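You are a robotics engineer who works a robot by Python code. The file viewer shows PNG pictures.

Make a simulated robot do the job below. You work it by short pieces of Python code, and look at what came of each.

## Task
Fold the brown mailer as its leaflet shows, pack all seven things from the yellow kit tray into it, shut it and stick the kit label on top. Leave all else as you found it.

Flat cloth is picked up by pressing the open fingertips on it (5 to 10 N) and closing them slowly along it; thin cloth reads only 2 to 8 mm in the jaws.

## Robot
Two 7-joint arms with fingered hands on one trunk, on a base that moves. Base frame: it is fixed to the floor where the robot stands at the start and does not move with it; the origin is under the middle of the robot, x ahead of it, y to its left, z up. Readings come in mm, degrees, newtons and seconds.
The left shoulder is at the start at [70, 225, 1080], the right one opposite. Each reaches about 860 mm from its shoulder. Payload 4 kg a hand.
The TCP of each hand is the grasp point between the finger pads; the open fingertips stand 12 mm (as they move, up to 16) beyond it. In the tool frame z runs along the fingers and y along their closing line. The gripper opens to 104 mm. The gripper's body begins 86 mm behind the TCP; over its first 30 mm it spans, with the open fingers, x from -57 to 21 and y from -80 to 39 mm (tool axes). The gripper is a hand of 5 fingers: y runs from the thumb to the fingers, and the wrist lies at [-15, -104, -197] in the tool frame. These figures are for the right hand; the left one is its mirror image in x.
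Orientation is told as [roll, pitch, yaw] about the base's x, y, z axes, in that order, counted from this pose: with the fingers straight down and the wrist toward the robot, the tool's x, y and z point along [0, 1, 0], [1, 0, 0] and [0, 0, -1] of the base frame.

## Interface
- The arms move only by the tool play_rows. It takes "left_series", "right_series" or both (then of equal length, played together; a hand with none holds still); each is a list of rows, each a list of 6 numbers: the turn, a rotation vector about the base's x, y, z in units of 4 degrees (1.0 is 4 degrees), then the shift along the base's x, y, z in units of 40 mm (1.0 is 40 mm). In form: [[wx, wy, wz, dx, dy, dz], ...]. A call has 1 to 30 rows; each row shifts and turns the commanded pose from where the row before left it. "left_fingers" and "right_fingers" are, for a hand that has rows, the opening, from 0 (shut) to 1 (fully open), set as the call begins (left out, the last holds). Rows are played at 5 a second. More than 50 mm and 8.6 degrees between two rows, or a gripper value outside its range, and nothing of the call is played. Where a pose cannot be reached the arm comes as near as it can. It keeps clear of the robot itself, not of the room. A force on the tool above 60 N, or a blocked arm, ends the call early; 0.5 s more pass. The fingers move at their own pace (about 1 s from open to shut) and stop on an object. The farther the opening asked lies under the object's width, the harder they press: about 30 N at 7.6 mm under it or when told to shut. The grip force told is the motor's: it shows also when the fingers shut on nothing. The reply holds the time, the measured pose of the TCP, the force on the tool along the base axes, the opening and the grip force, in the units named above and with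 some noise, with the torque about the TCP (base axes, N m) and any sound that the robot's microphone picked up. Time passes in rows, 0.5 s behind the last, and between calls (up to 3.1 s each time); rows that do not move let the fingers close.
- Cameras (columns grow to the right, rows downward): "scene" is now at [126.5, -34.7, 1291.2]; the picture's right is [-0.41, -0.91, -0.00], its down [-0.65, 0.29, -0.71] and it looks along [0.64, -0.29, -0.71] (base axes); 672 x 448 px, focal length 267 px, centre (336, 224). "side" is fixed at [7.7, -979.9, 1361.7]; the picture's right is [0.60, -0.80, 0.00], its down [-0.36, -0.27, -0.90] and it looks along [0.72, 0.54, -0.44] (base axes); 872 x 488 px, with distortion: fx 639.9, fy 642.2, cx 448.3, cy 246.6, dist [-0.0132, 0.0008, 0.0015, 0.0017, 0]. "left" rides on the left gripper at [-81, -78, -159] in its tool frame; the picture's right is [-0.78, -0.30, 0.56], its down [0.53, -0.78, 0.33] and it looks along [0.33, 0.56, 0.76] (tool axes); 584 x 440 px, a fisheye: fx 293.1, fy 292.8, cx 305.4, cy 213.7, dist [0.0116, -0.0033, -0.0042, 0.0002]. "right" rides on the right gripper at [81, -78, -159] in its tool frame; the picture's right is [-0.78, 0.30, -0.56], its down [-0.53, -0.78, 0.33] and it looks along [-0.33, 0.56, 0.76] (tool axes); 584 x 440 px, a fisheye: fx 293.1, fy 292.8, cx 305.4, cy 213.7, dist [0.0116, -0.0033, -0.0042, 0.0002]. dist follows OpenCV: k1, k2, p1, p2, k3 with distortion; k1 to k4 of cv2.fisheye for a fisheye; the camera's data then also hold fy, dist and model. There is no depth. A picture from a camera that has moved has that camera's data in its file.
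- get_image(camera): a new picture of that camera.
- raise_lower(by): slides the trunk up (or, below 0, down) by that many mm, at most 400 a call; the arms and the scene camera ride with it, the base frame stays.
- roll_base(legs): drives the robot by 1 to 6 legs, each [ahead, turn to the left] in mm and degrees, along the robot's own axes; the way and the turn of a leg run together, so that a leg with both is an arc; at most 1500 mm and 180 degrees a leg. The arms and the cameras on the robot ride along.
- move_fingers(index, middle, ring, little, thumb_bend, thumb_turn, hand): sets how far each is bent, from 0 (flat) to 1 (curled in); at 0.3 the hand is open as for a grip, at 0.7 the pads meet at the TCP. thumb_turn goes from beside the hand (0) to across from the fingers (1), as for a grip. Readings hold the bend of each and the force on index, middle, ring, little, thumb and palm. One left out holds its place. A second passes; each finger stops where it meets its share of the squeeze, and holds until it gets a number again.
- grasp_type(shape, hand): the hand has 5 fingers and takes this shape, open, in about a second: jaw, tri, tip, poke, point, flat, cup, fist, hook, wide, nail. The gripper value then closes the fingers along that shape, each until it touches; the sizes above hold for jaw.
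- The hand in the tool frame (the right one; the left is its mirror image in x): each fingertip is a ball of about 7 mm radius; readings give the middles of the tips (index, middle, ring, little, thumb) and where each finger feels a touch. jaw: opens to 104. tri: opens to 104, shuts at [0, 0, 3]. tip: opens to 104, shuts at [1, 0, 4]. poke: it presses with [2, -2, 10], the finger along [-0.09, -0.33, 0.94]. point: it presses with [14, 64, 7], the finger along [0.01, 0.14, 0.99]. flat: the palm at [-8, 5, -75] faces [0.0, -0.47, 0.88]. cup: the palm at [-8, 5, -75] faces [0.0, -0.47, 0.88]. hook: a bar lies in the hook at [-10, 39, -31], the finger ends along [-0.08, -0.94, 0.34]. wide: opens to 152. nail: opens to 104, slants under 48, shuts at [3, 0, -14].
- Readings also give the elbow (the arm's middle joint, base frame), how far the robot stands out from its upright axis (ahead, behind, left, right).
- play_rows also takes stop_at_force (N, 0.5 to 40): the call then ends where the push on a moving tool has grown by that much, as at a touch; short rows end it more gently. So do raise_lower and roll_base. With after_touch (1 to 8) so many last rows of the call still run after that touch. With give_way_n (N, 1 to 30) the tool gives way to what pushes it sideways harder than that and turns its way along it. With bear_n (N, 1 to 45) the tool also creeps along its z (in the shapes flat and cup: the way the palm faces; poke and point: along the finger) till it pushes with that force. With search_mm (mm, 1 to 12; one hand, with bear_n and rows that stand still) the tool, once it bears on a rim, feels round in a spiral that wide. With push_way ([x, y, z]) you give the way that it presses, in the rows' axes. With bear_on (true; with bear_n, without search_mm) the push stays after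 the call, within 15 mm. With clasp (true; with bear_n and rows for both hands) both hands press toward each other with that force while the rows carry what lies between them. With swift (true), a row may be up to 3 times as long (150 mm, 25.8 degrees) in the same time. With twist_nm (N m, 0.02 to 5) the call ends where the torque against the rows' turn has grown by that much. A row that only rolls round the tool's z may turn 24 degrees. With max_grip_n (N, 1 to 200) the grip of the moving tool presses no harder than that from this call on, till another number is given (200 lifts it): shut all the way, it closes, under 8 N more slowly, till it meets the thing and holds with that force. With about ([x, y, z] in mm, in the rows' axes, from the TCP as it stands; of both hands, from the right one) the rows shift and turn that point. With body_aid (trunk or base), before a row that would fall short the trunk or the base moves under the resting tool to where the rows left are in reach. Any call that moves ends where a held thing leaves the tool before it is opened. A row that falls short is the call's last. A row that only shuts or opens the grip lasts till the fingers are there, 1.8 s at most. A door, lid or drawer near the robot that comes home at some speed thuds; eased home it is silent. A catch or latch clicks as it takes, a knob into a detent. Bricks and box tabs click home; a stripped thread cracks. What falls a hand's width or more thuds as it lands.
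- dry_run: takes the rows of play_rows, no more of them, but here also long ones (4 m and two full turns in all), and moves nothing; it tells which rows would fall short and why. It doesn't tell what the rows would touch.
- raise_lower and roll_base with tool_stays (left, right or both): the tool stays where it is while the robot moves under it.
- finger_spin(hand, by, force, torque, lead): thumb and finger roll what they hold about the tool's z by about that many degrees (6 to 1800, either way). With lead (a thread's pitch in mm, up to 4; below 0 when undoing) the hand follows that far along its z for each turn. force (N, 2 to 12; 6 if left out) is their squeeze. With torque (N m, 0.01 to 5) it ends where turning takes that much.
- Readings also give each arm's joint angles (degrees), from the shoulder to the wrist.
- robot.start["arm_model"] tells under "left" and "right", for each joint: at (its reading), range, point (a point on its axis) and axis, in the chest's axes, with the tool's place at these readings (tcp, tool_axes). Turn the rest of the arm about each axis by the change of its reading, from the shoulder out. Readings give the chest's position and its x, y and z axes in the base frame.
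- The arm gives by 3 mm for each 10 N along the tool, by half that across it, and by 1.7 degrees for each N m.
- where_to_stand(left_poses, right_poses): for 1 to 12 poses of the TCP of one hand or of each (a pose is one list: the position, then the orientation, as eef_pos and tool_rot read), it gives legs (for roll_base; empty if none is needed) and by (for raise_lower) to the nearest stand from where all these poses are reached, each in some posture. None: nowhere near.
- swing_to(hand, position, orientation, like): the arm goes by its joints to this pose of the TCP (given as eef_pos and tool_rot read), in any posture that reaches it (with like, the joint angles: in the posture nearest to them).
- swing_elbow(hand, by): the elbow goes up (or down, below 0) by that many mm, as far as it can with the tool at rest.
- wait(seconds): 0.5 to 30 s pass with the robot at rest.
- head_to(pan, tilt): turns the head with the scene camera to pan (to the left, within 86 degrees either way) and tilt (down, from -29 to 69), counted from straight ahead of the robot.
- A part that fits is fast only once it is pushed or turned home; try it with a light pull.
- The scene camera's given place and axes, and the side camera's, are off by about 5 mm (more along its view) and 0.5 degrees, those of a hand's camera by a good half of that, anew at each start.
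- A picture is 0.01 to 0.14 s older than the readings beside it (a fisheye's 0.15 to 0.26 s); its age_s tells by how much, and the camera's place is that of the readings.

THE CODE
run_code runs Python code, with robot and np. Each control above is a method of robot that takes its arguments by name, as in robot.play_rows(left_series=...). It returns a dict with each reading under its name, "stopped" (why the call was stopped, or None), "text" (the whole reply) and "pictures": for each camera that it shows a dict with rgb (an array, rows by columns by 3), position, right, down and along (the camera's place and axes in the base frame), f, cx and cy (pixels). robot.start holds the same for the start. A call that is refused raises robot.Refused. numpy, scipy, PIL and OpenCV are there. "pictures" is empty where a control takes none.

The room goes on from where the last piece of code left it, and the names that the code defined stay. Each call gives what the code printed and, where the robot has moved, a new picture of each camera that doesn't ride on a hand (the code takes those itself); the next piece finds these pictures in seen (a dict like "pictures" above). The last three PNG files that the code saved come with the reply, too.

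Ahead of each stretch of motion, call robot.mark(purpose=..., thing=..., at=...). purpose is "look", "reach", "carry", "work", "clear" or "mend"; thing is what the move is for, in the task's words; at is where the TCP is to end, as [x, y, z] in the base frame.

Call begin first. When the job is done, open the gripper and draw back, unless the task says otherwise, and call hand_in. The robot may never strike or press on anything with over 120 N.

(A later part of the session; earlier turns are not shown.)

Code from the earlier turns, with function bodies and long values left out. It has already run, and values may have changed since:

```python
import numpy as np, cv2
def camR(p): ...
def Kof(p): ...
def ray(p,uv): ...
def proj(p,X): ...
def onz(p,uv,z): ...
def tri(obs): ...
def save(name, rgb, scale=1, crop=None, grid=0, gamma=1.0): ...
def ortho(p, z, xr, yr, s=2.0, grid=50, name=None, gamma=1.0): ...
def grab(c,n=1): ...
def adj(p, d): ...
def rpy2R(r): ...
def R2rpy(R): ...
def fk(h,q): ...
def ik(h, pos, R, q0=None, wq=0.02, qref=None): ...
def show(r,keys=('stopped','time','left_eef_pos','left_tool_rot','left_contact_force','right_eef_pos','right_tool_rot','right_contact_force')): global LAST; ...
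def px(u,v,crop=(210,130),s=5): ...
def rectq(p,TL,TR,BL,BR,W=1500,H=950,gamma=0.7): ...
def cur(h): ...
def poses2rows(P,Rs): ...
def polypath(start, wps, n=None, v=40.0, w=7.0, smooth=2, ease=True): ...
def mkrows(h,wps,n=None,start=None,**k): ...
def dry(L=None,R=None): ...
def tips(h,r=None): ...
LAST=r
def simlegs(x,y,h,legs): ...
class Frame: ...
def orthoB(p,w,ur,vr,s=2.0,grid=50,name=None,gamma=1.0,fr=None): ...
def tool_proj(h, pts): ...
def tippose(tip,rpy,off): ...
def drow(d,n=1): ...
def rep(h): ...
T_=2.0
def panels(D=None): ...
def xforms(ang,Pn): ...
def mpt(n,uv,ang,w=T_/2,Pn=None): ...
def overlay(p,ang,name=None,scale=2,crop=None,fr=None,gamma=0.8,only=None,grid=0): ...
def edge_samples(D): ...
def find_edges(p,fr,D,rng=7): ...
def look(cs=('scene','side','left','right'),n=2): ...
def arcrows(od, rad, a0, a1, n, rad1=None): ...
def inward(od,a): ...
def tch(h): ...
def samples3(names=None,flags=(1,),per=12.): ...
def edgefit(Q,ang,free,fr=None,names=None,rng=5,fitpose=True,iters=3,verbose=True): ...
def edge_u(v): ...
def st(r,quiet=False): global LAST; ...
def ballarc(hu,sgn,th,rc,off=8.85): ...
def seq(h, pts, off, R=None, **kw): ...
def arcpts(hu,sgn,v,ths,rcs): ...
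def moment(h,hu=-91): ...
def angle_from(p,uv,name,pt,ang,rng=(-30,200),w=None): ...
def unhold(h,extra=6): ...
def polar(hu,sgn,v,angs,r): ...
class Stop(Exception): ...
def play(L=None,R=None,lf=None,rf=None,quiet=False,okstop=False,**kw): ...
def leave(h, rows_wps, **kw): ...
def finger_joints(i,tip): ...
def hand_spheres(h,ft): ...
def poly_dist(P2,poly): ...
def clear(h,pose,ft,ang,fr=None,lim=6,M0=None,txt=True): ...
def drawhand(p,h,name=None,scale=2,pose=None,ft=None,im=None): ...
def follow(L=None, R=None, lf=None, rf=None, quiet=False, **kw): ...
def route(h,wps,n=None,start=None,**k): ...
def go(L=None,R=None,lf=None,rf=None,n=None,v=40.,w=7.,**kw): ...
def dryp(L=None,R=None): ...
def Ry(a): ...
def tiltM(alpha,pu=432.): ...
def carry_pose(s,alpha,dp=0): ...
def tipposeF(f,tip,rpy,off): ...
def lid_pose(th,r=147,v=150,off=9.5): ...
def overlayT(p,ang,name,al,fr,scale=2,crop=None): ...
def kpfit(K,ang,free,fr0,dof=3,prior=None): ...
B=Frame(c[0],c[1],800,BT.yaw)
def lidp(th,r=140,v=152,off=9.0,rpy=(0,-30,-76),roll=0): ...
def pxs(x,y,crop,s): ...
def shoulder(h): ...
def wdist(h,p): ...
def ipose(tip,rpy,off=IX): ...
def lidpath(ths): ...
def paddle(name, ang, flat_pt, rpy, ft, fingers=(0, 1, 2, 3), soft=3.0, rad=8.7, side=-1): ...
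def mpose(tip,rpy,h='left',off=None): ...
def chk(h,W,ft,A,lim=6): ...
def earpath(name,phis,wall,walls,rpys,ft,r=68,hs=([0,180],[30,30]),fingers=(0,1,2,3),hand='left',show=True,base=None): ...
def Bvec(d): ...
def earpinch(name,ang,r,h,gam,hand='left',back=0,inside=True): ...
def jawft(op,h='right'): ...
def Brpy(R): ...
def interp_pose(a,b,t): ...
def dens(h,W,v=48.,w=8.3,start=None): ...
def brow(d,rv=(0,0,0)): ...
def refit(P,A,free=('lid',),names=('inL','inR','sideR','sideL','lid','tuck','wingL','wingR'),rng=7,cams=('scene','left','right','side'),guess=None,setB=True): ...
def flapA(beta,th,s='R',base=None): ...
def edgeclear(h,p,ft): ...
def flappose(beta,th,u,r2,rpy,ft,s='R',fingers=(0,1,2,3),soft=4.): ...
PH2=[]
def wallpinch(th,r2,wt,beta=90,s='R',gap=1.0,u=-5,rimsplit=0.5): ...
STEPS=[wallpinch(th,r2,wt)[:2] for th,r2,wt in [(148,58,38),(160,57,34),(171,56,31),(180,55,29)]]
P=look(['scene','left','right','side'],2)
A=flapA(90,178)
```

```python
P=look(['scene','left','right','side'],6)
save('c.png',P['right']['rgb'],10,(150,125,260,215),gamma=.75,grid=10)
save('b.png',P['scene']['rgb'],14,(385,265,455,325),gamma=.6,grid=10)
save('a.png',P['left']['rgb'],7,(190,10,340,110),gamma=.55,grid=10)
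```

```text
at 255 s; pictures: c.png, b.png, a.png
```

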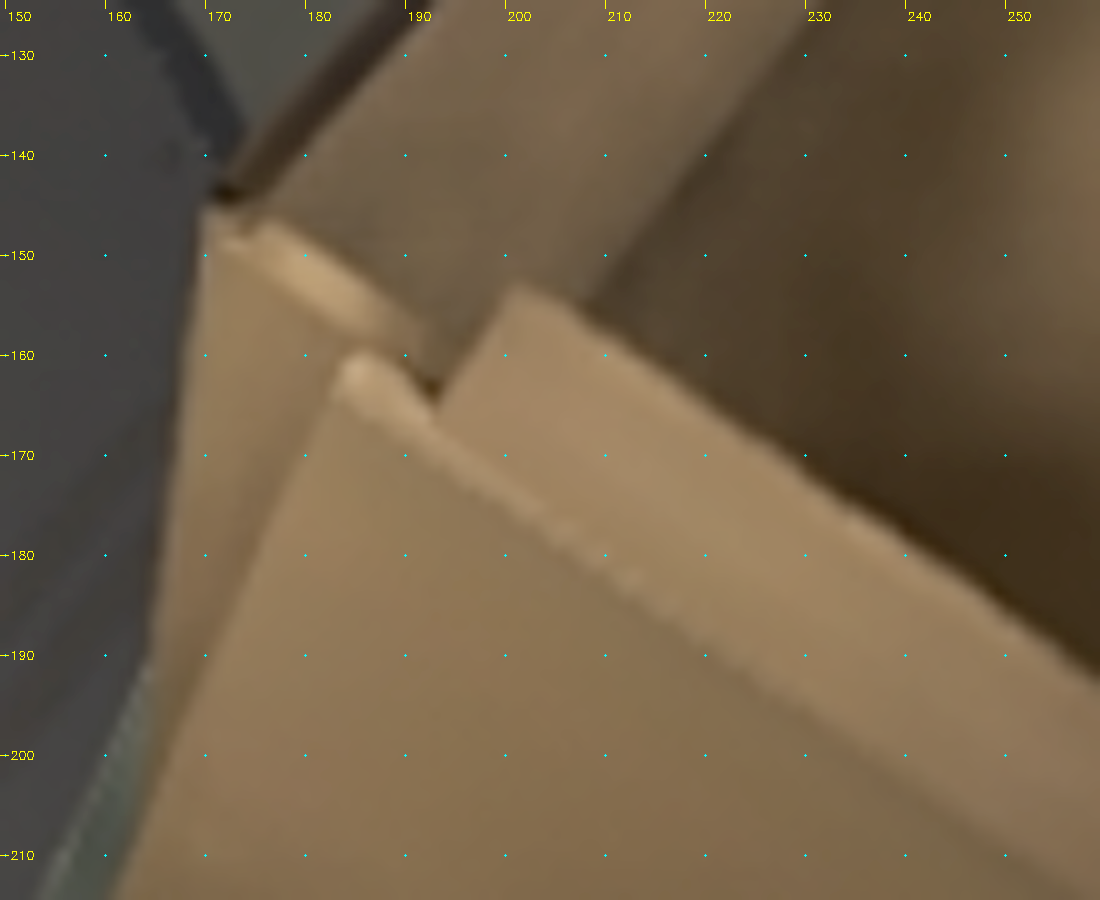

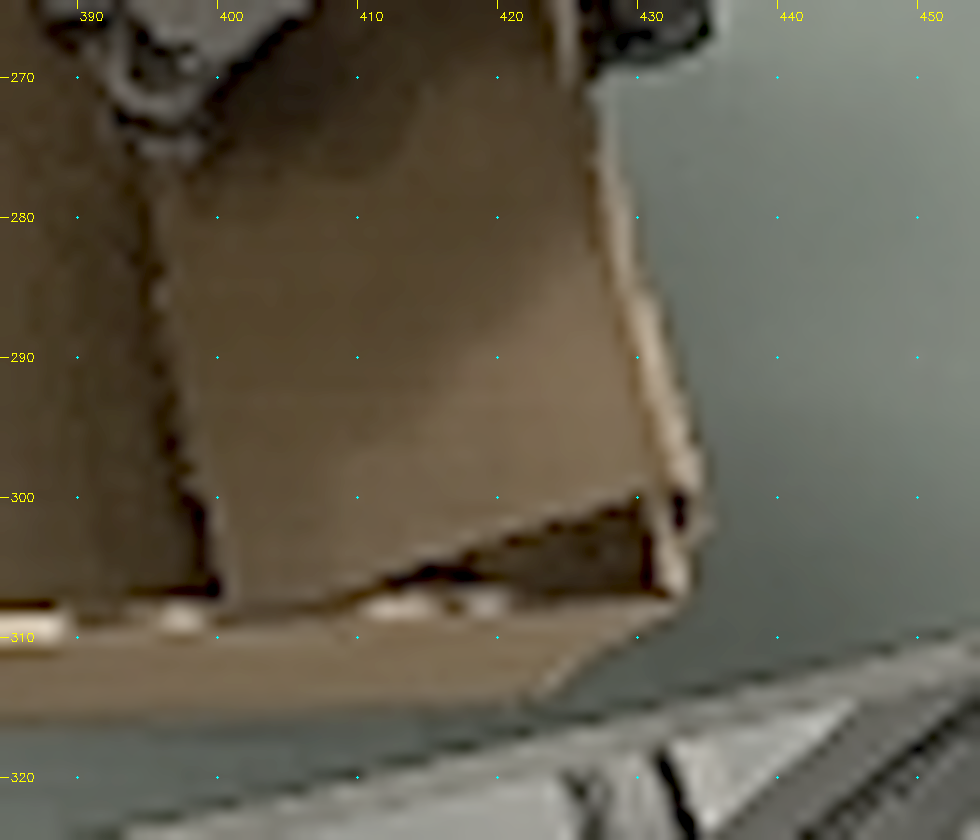

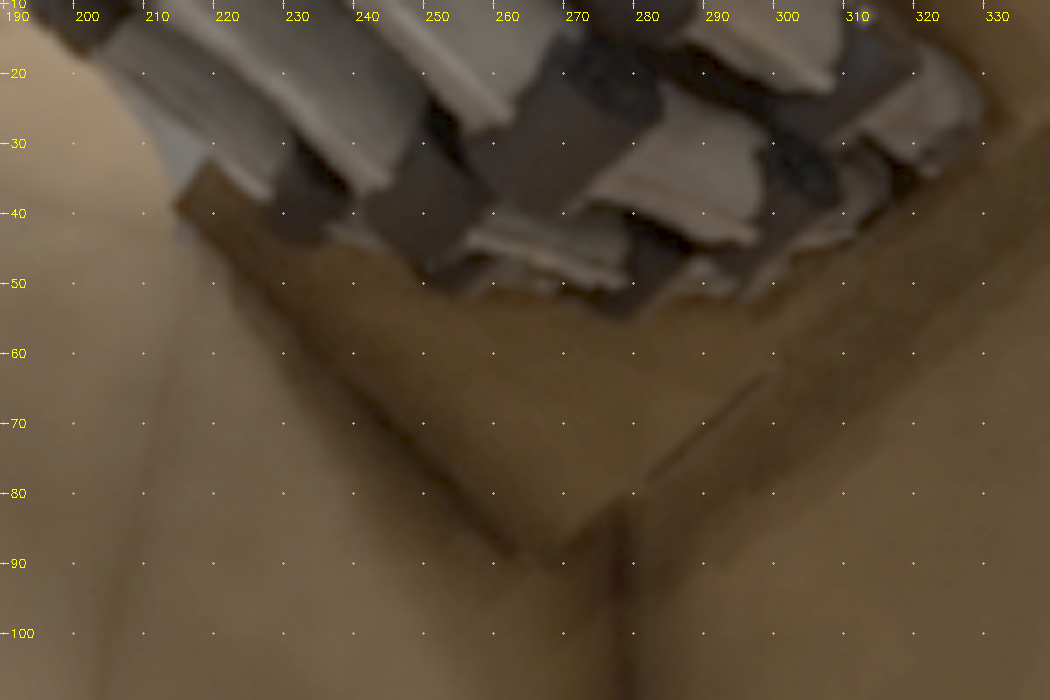

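```python
def t3(obs): 
    X,e=tri(obs); return B.l(X).round(1),np.round(e,1)
S,Rr,Lc,Sd=P['scene'],P['right'],P['left'],P['side']
print('rim top front',t3([(Rr,(201.5,152.5)),(S,(431,299.3))]))
print('outer top front',t3([(Rr,(184.5,160.5)),(S,(434.5,302))]))
print('front wall top corner',t3([(Rr,(170.5,145)),(S,(433,307))]))
def onu(p,uv,u):
    o=B.l(p['position']); d=B.l(np.array(p['position'])+ray(p,uv)[0])-o; return (o+d*(u-o[0])/d[0]).round(1)
print('left cam: inner wall top rear corner',onu(Lc,(214.5,39),89),'tip rear corner',onu(Lc,(267,90),86.5),' scene tip front',onu(S,(400.5,307.5),-86.5), 'scene top front',onu(S,(430.5,299.5),-89))
for al in [5,25,45,70,90]:
    A=flapA(88,0); A['rimR']=al; A['inR']=153-al
    X=B.w(mpt('rimR',[(-89.5,-230),(-89.5,-222)],A,w=-0.35)); X2=B.w(mpt('inR',[(89,-230),(86.5,-309.5),(-86.5,-309.5)],A,w=-0.35))
    print(al,'R cam',proj(Rr,X).round(1).tolist(),'L cam',proj(Lc,X2[:2]).round(1).tolist(),'scene',proj(S,np.r_[X,X2[2:]]).round(1).tolist())
save('a.png',Sd['rgb'],7,(480,390,640,488),gamma=.6,grid=10)
```

```text
rim top front (array([ -91.1, -133.5,   88.8]), array([0.2, 0.2]))
outer top front (array([ -95.4, -139.8,   85.7]), array([0.3, 0.3]))
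front wall top corner (array([-104.4, -135.8,   83.4]), array([0.4, 0.4]))
left cam: inner wall top rear corner [  89.  -138.6   88.8] tip rear corner [ 86.5 -93.9  20.5]  scene tip front [-86.5 -88.7  31.3] scene top front [ -89.  -135.6   80.6]
5 R cam [[195.9, 164.9], [190.7, 174.1]] L cam [[211.2, 36.8], [264.8, 84.0]] scene [[436.0, 297.4], [434.9, 298.9], [405.8, 308.3]]
25 R cam [[199.3, 160.3], [191.1, 173.5]] L cam [[211.3, 38.5], [265.2, 86.0]] scene [[434.5, 297.6], [434.9, 298.8], [404.4, 308.5]]
45 R cam [[201.7, 157.3], [191.6, 172.7]] L cam [[212.2, 40.3], [266.3, 88.1]] scene [[432.9, 297.8], [434.9, 298.7], [403.1, 308.8]]
70 R cam [[203.0, 156.2], [192.4, 171.5]] L cam [[214.3, 42.4], [268.5, 90.5]] scene [[431.2, 298.4], [434.7, 298.7], [401.9, 309.2]]
90 R cam [[202.5, 157.5], [193.0, 170.7]] L cam [[216.4, 43.7], [270.6, 91.9]] scene [[430.3, 298.9], [434.5, 298.7], [401.4, 309.6]]
at 255 s; pictures: a.png
```

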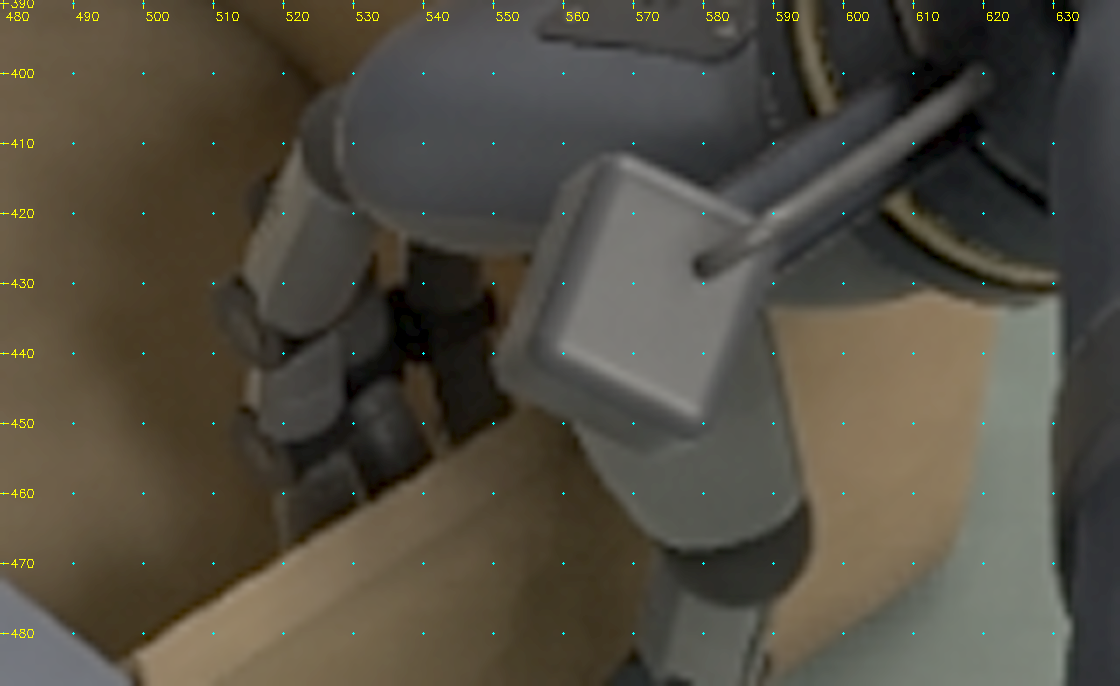

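```python
robot.mark(purpose='mend',thing='right inner wall of the brown mailer',at=STEPS[-1][0][0].round(0).tolist())
r=robot.play_rows(right_series=[brow([0,7,4]),brow([0,7,5])],right_fingers=0.5); st(r)
print(B.l(tips('right'))[[0,1,4]].round(1).tolist())
r=robot.play_rows(left_series=[brow([0,0,7]),brow([0,0,6]),brow([0,0,2])]); st(r)
print(B.l(tips('right'))[[0,1,4]].round(1).tolist())
P=look(['scene','left','right'],1)
A=flapA(90,142); A['front']=81; A['back']=88
overlay(P['scene'],A,'b.png',4,(280,180,600,380))
save('a.png',P['left']['rgb'],4,(150,0,450,160),gamma=.6)
```

```text
t 255.9
   L [33.4, 95.9, 17.4] [16.3, -0.9, -67.9] F [-0.3, 3.2, 24.4] open 0.0 ff [32.1, 4.0, 0.8, 0.0, 25.9, 0.0]
   R [-5.4, -123.5, 40.7] [0.1, 1.7, 90.0] F [-1.0, 1.5, 2.1] open 51.7 ff [1.3, 0.9, 0.1, 0.0, 0.0, 0.0]
[[-11.0, -91.1, 35.7], [5.6, -90.6, 36.2], [-5.4, -156.9, 38.9]]
t 256.9
   L [32.8, 96.5, 20.1] [15.8, 0.0, -68.0] F [-0.2, 0.3, 0.5] open 0.0 ff [15.8, 4.7, 1.7, 0.0, 21.9, 0.0]
   R [-3.1, -124.5, 40.9] [0.2, 1.7, 90.0] F [-0.3, 1.5, 2.0] open 51.3 ff [0.7, 1.0, 0.0, 0.0, 0.0, 0.0]
[[-8.7, -92.1, 36.0], [7.6, -91.5, 34.8], [-2.9, -158.2, 38.7]]
at 257 s; pictures: scene, side, b.png, a.png
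```

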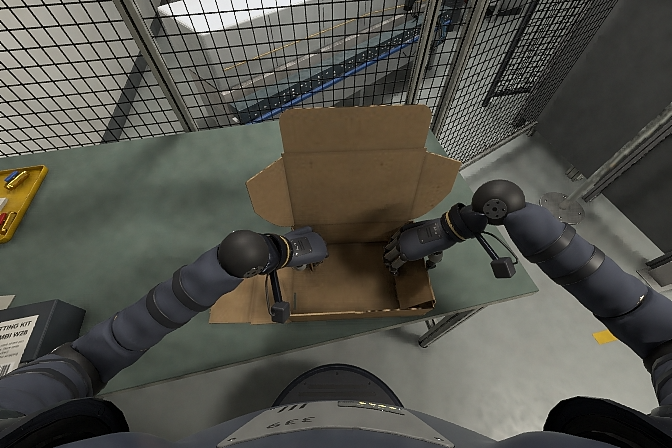

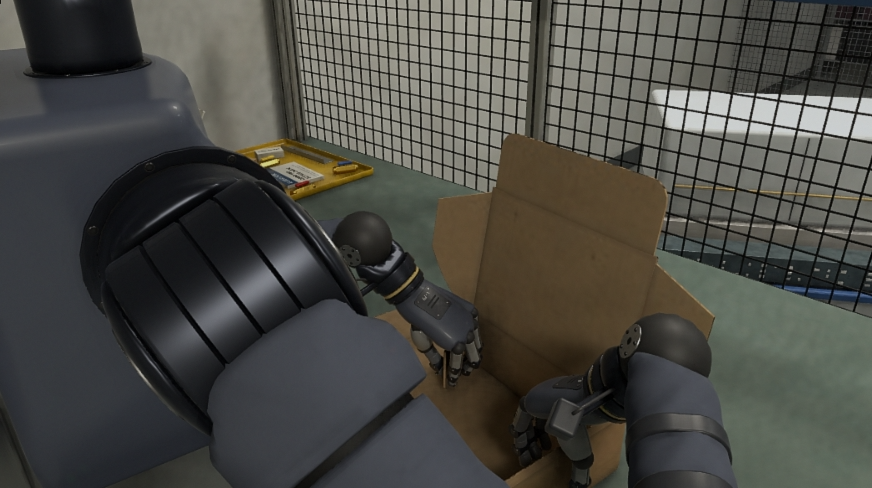

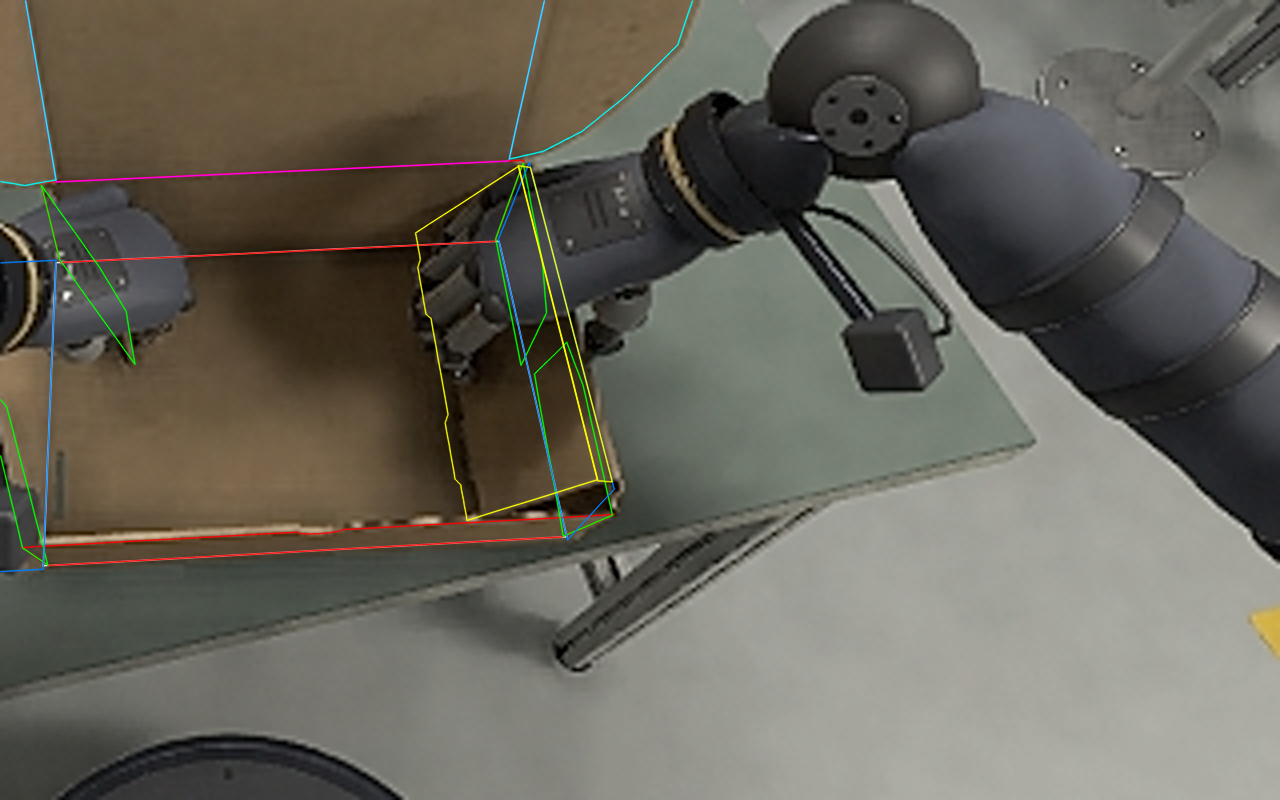

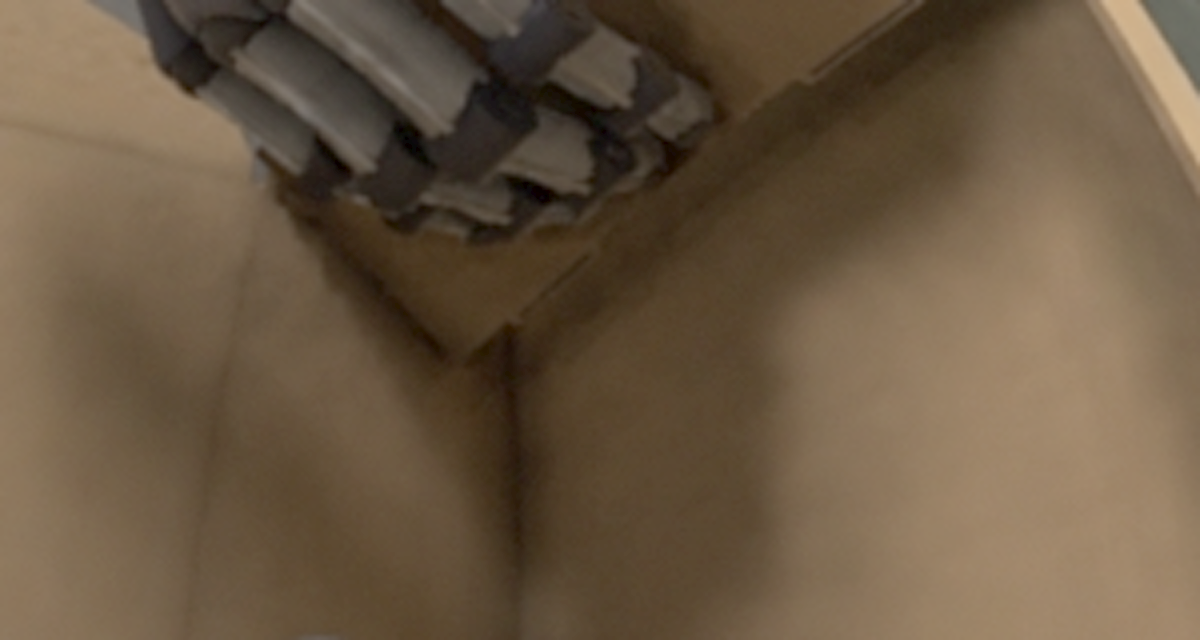

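```python
robot.mark(purpose='work',thing='right inner wall of the brown mailer',at=STEPS[-1][0][0].round(0).tolist())
p,op=STEPS[1]
follow(R=[p,p],rf=op)
print(B.l(tips('right'))[[0,1,4]].round(1).tolist(),LAST['right_grasp_force'],LAST['right_torque'])
P=look(['scene','left'],1)
A=flapA(90,160); A['front']=81; A['back']=88
overlay(P['scene'],A,'b.png',4,(280,180,600,380))
```

```text
t 258.5
   L [33.1, 96.2, 20.2] [15.8, 0.0, -68.0] F [-0.2, -0.1, 0.6] open 0.0 ff [15.5, 5.1, 1.8, 0.0, 22.2, 0.0]
   R [-7.1, -123.1, 38.3] [0.1, -0.4, 89.9] F [0.6, -0.8, 0.4] open 37.5 ff [3.6, 1.7, 0.3, 0.0, 7.3, 0.0]
[[-13.2, -96.6, 34.5], [3.2, -96.3, 34.1], [-8.5, -145.6, 36.3]] 12.6 [0.01, 0.0, 0.04]
at 259 s; pictures: scene, side, b.png
```

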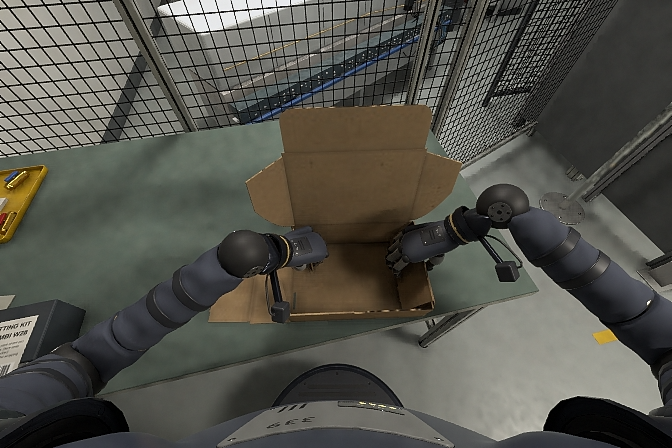

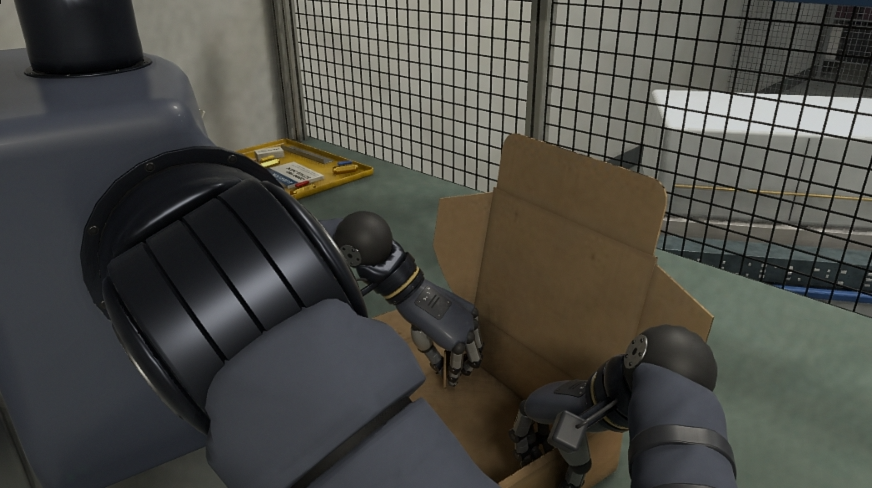

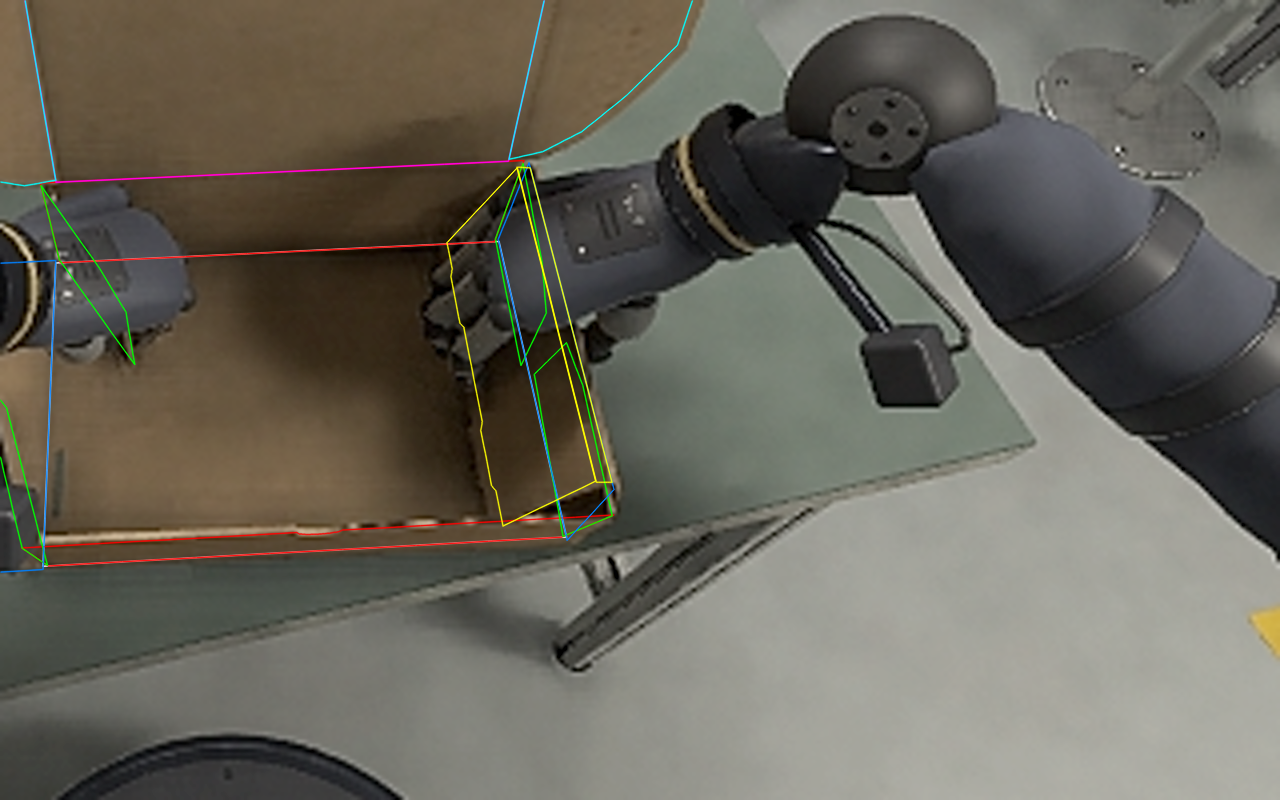

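```python
W=[STEPS[2][0],STEPS[3][0],STEPS[3][0]]
s0=cur('right'); rows=poses2rows([s0[0]]+[p for p,_ in W],[s0[1]]+[R for _,R in W])
r=robot.play_rows(right_series=rows,right_fingers=0.08,max_grip_n=28); st(r)
print(B.l(tips('right')).round(1).tolist(),LAST['right_grasp_force'],LAST['right_torque'],LAST.get('right_touch'))
P=look(['scene','left','right'],1)
A=flapA(90,178); A['front']=81; A['back']=88
overlay(P['scene'],A,'b.png',4,(280,180,600,380))
save('a.png',P['left']['rgb'],4,(150,0,450,160),gamma=.6)
save('c.png',P['right']['rgb'],4,(120,100,420,340),gamma=.7)
```

```text
t 259.6
   L [32.2, 95.2, 20.3] [16.0, 0.0, -68.2] F [-0.7, -2.9, 1.7] open 0.0 ff [14.0, 6.2, 3.3, 0.9, 22.5, 0.1]
   R [-3.9, -132.6, 35.0] [-0.1, 0.8, 90.1] F [-0.0, 3.4, 4.7] open 32.9 ff [9.5, 5.5, 2.6, 0.0, 14.7, 0.1]
[[-10.2, -107.4, 31.0], [7.6, -106.5, 31.7], [23.8, -108.1, 34.1], [37.9, -111.0, 46.6], [-4.6, -151.3, 33.1]] 21.1 [0.04, -0.04, 0.05] [[6.2, 21.0, 5.9], [-11.9, 22.3, 7.2], [-26.7, 18.5, 2.0], None, [-0.1, -13.0, 1.8]]
at 260 s; pictures: scene, side, b.png, a.png, c.png
```

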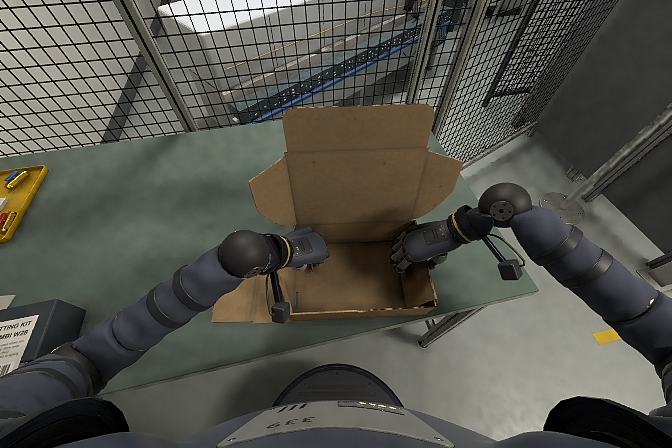

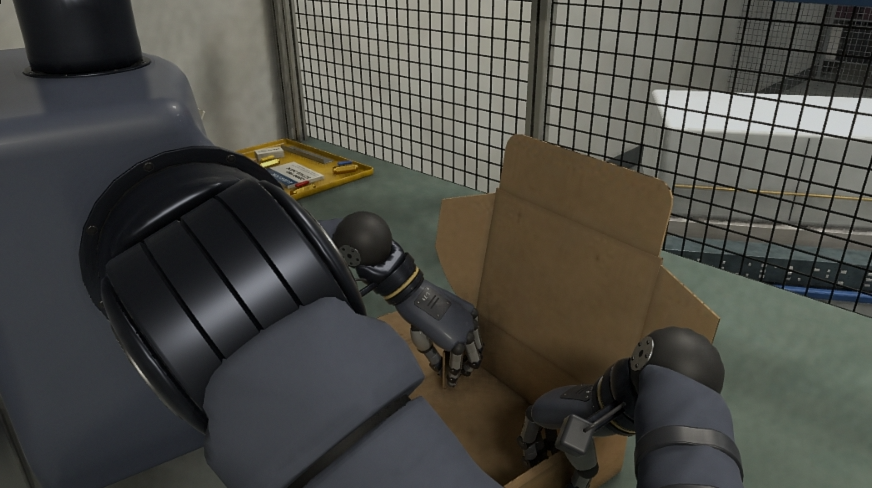

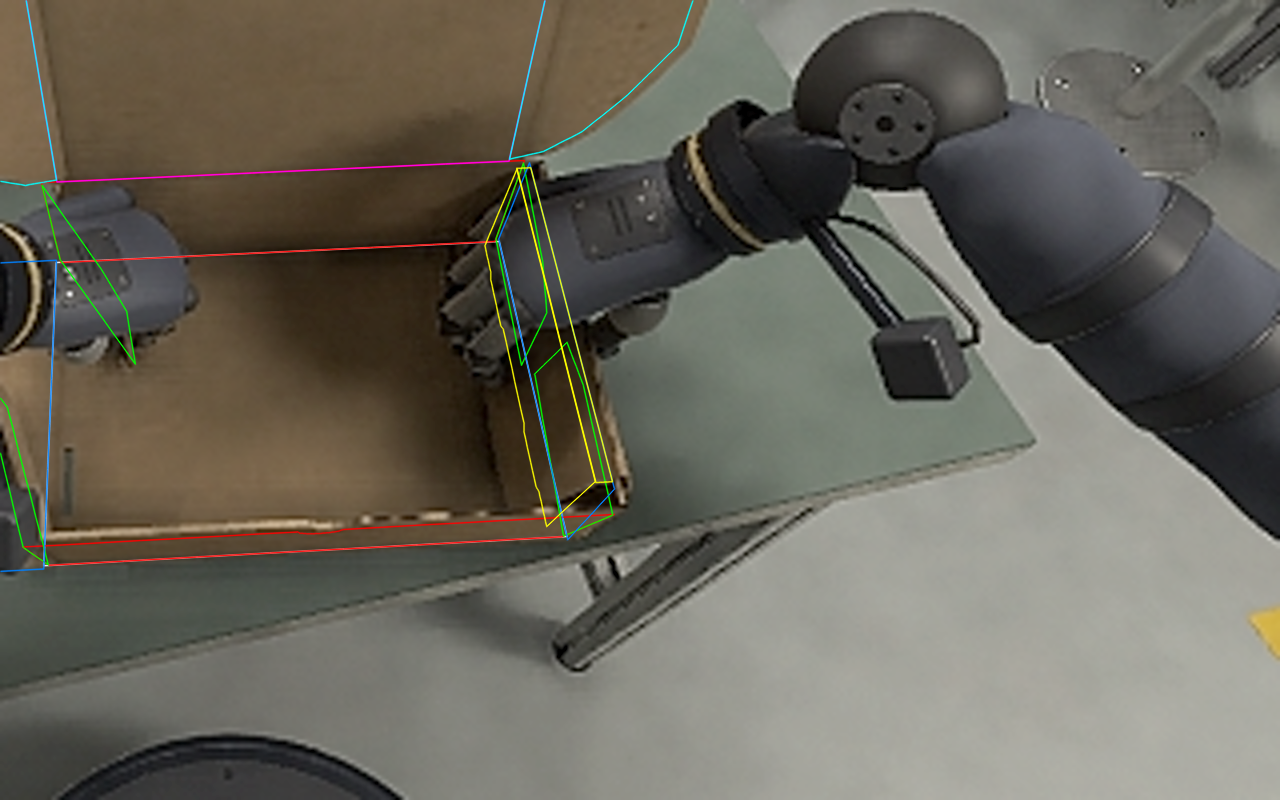

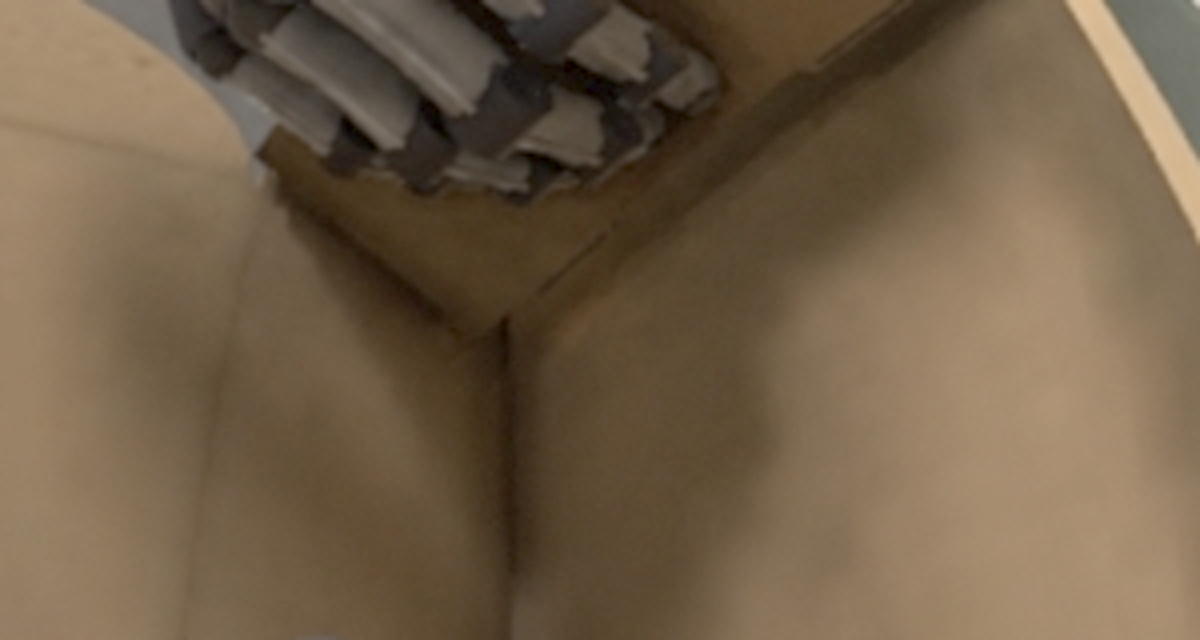

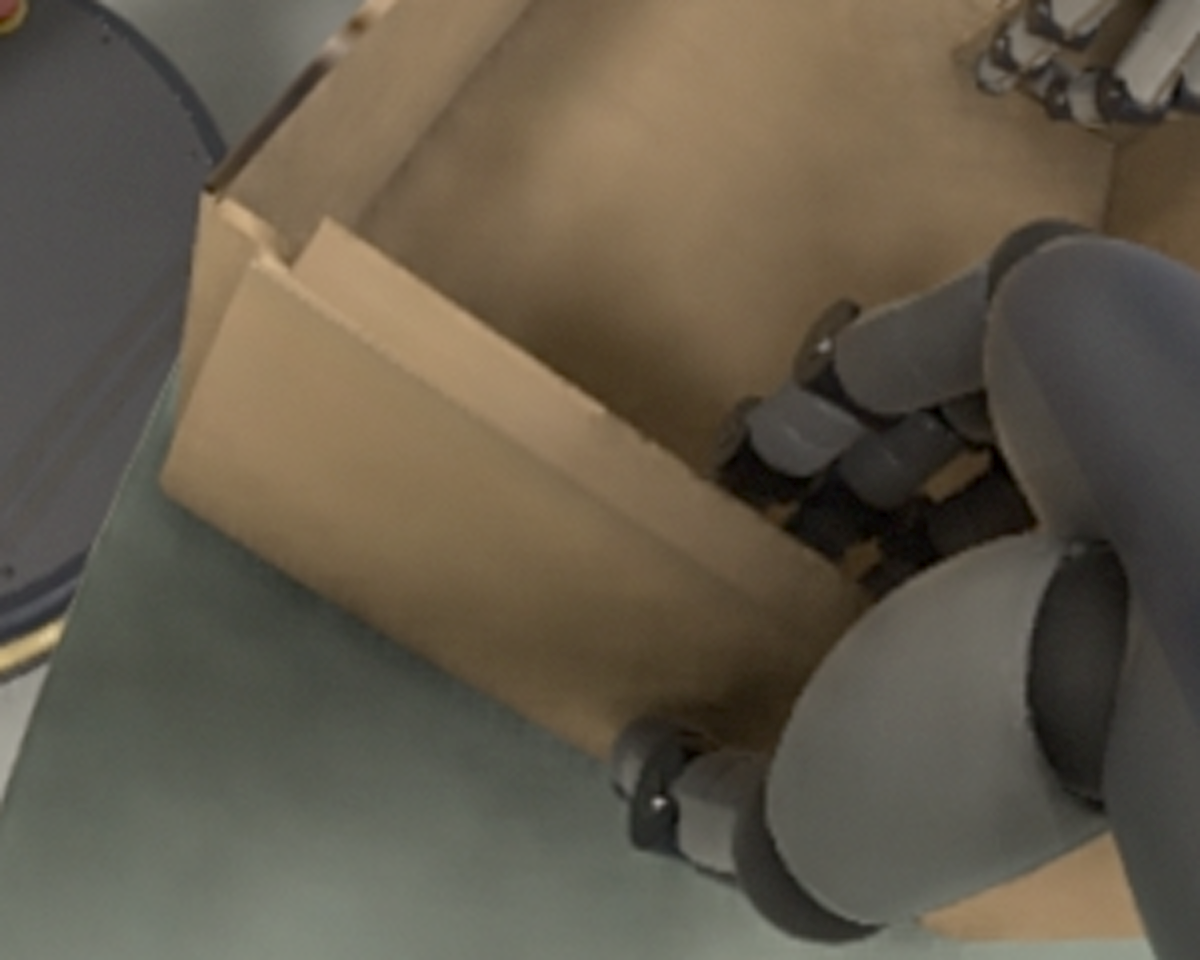

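```python
r=robot.play_rows(right_series=[brow([0,0,-2]),brow([0,0,-2]),brow([0,0,0]),brow([0,0,0]),brow([0,0,0])],right_fingers=0.0,max_grip_n=45); st(r)
print(B.l(tips('right')).round(1).tolist(),LAST['right_grasp_force'],LAST['right_torque'],LAST.get('right_touch'))
P=look(['scene','left','right','side'],2)
save('b.png',P['scene']['rgb'],10,(370,240,470,330),gamma=.6,grid=10)
save('a.png',P['left']['rgb'],4,(150,0,450,160),gamma=.6)
save('c.png',P['right']['rgb'],4,(120,100,420,340),gamma=.7)
```

```text
t 260.9
   L [32.4, 95.4, 20.3] [16.1, 0.0, -68.2] F [0.4, -2.4, 1.0] open 0.0 ff [14.0, 6.2, 3.7, 1.0, 22.9, 0.0]
   R [-4.1, -134.8, 35.0] [-0.3, 0.8, 90.1] F [0.5, 0.2, 12.9] open 28.8 ff [14.4, 8.3, 3.0, 0.0, 26.1, 0.1]
[[-9.0, -110.7, 30.6], [6.6, -109.9, 31.1], [22.7, -112.1, 35.7], [38.4, -114.4, 46.9], [-3.5, -151.6, 32.8]] 29.5 [0.08, -0.02, 0.11] [[5.3, 19.8, 6.3], [-12.1, 21.5, 6.5], [-26.6, 17.6, 2.2], None, [-0.6, -13.5, 2.4]]
at 261 s; pictures: scene, side, b.png, a.png, c.png
```

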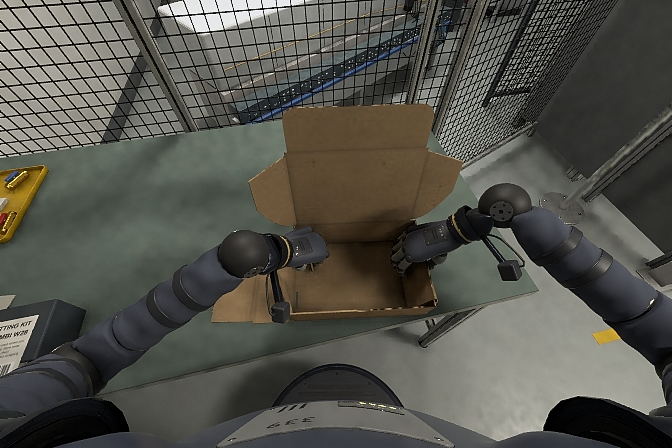

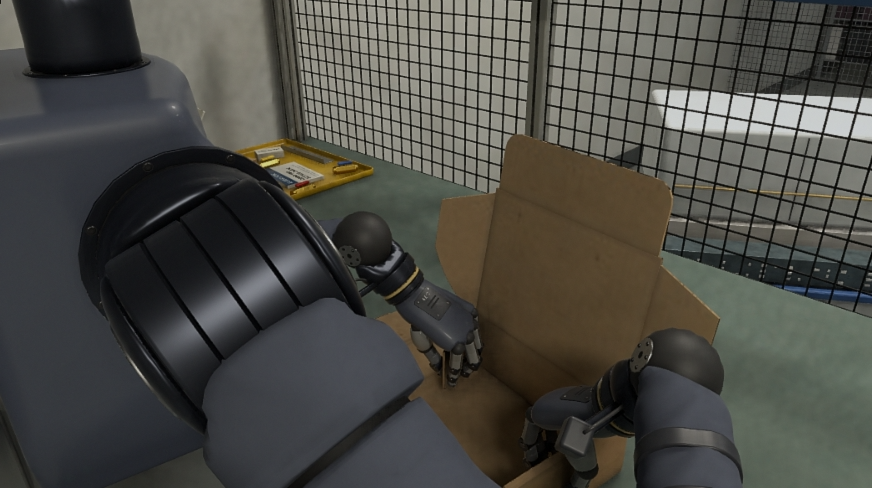

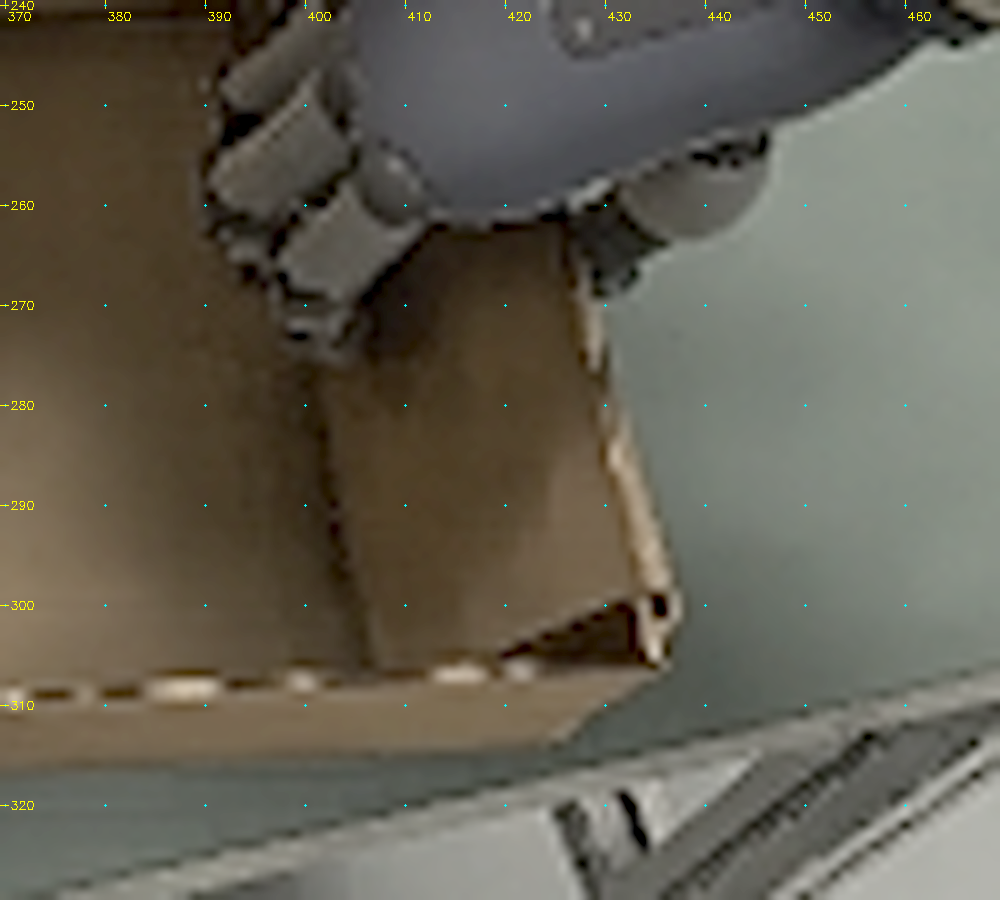

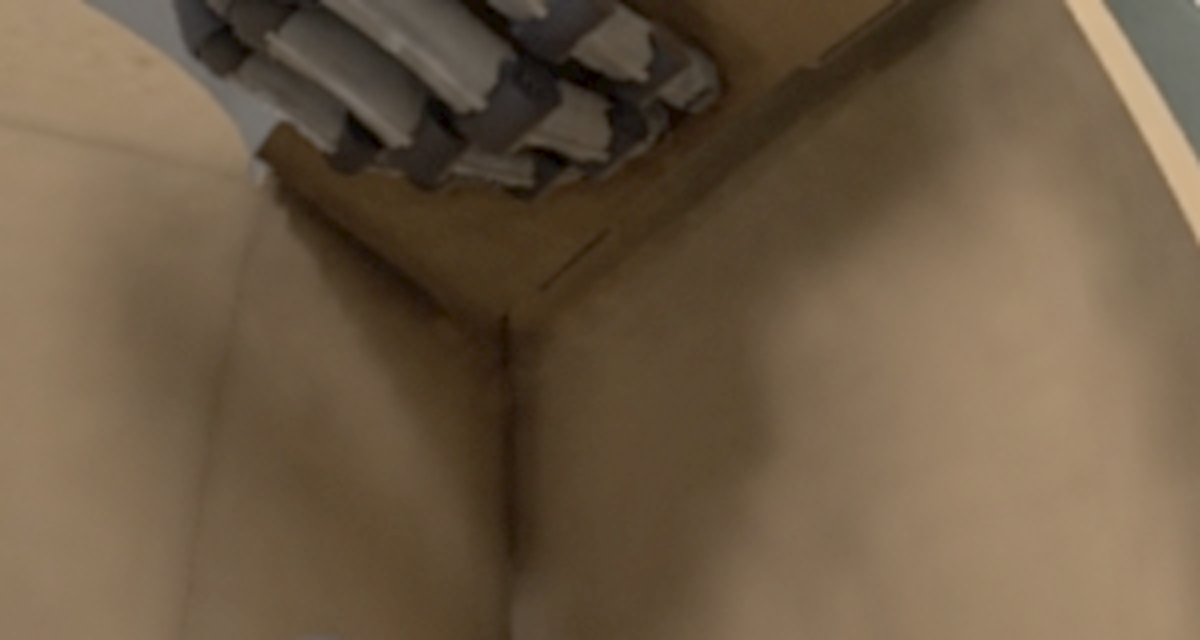

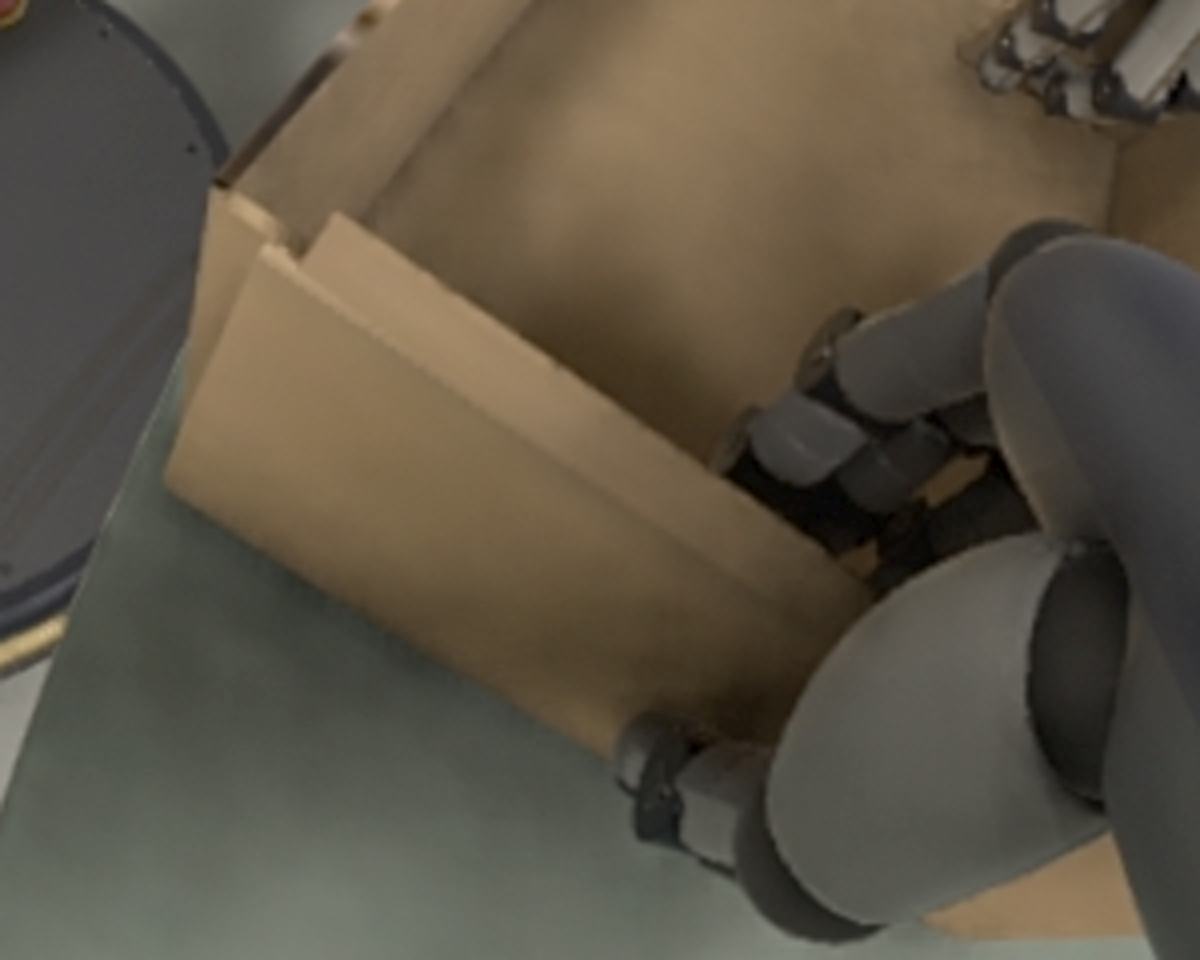

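```python
P=look(['scene','left','right','side'],4)
A=flapA(90,160); A['front']=82; A['back']=89
A=refit(P,A,free=('lid','back'),names=('inL','sideL','lid','tuck','wingL','wingR'),rng=6)
overlay(P['left'],A,'a.png',12,(195,15,295,100),gamma=.5,only=['base','back','lid'],grid=10)
overlay(P['right'],A,'c.png',10,(150,125,260,235),gamma=.75,only=['base','front'],grid=10)
Lc=P['left']; Rr=P['right']
for al in [20,40,60,80,100]:
    A2=dict(A); A2['rimR']=al; A2['inR']=159-al
    X2=B.w(mpt('inR',[(89,-230),(86.5,-309.5)],A2,w=-0.35)); X3=B.w(mpt('rimR',[(89,-230),(-89.5,-230)],A2,w=-0.35)); X4=B.w(mpt('sideR',[(-93,-222)],A2,w=-0.35))
    print(al,'L: in top, tip',proj(Lc,X2).round(1).tolist(),'rim end',proj(Lc,X3[0]).round(1).tolist(),'R: rim end',proj(Rr,X3[1]).round(1).tolist(),'outer top',proj(Rr,X4).round(1).tolist())
```

```text
pose [ 521.3 -650.2  -15.3] {'lid': np.float64(-11.5), 'back': np.float64(90.2)} n [34, 1, 20] rms 0.69
20 L: in top, tip [[210.0, 38.8], [266.8, 80.6]] rim end [[210.4, 37.4]] R: rim end [[204.0, 161.4]] outer top [[188.6, 170.3]]
40 L: in top, tip [[210.8, 40.6], [267.8, 82.6]] rim end [[210.8, 39.2]] R: rim end [[206.6, 158.0]] outer top [[188.6, 170.3]]
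60 L: in top, tip [[212.3, 42.3], [269.3, 84.5]] rim end [[212.0, 41.0]] R: rim end [[207.9, 156.6]] outer top [[188.6, 170.3]]
80 L: in top, tip [[214.3, 43.8], [271.2, 86.0]] rim end [[213.8, 42.6]] R: rim end [[207.9, 157.1]] outer top [[188.6, 170.3]]
100 L: in top, tip [[216.5, 44.7], [273.2, 87.0]] rim end [[216.0, 43.9]] R: rim end [[206.6, 159.4]] outer top [[188.6, 170.3]]
at 261 s; pictures: a.png, c.png
```

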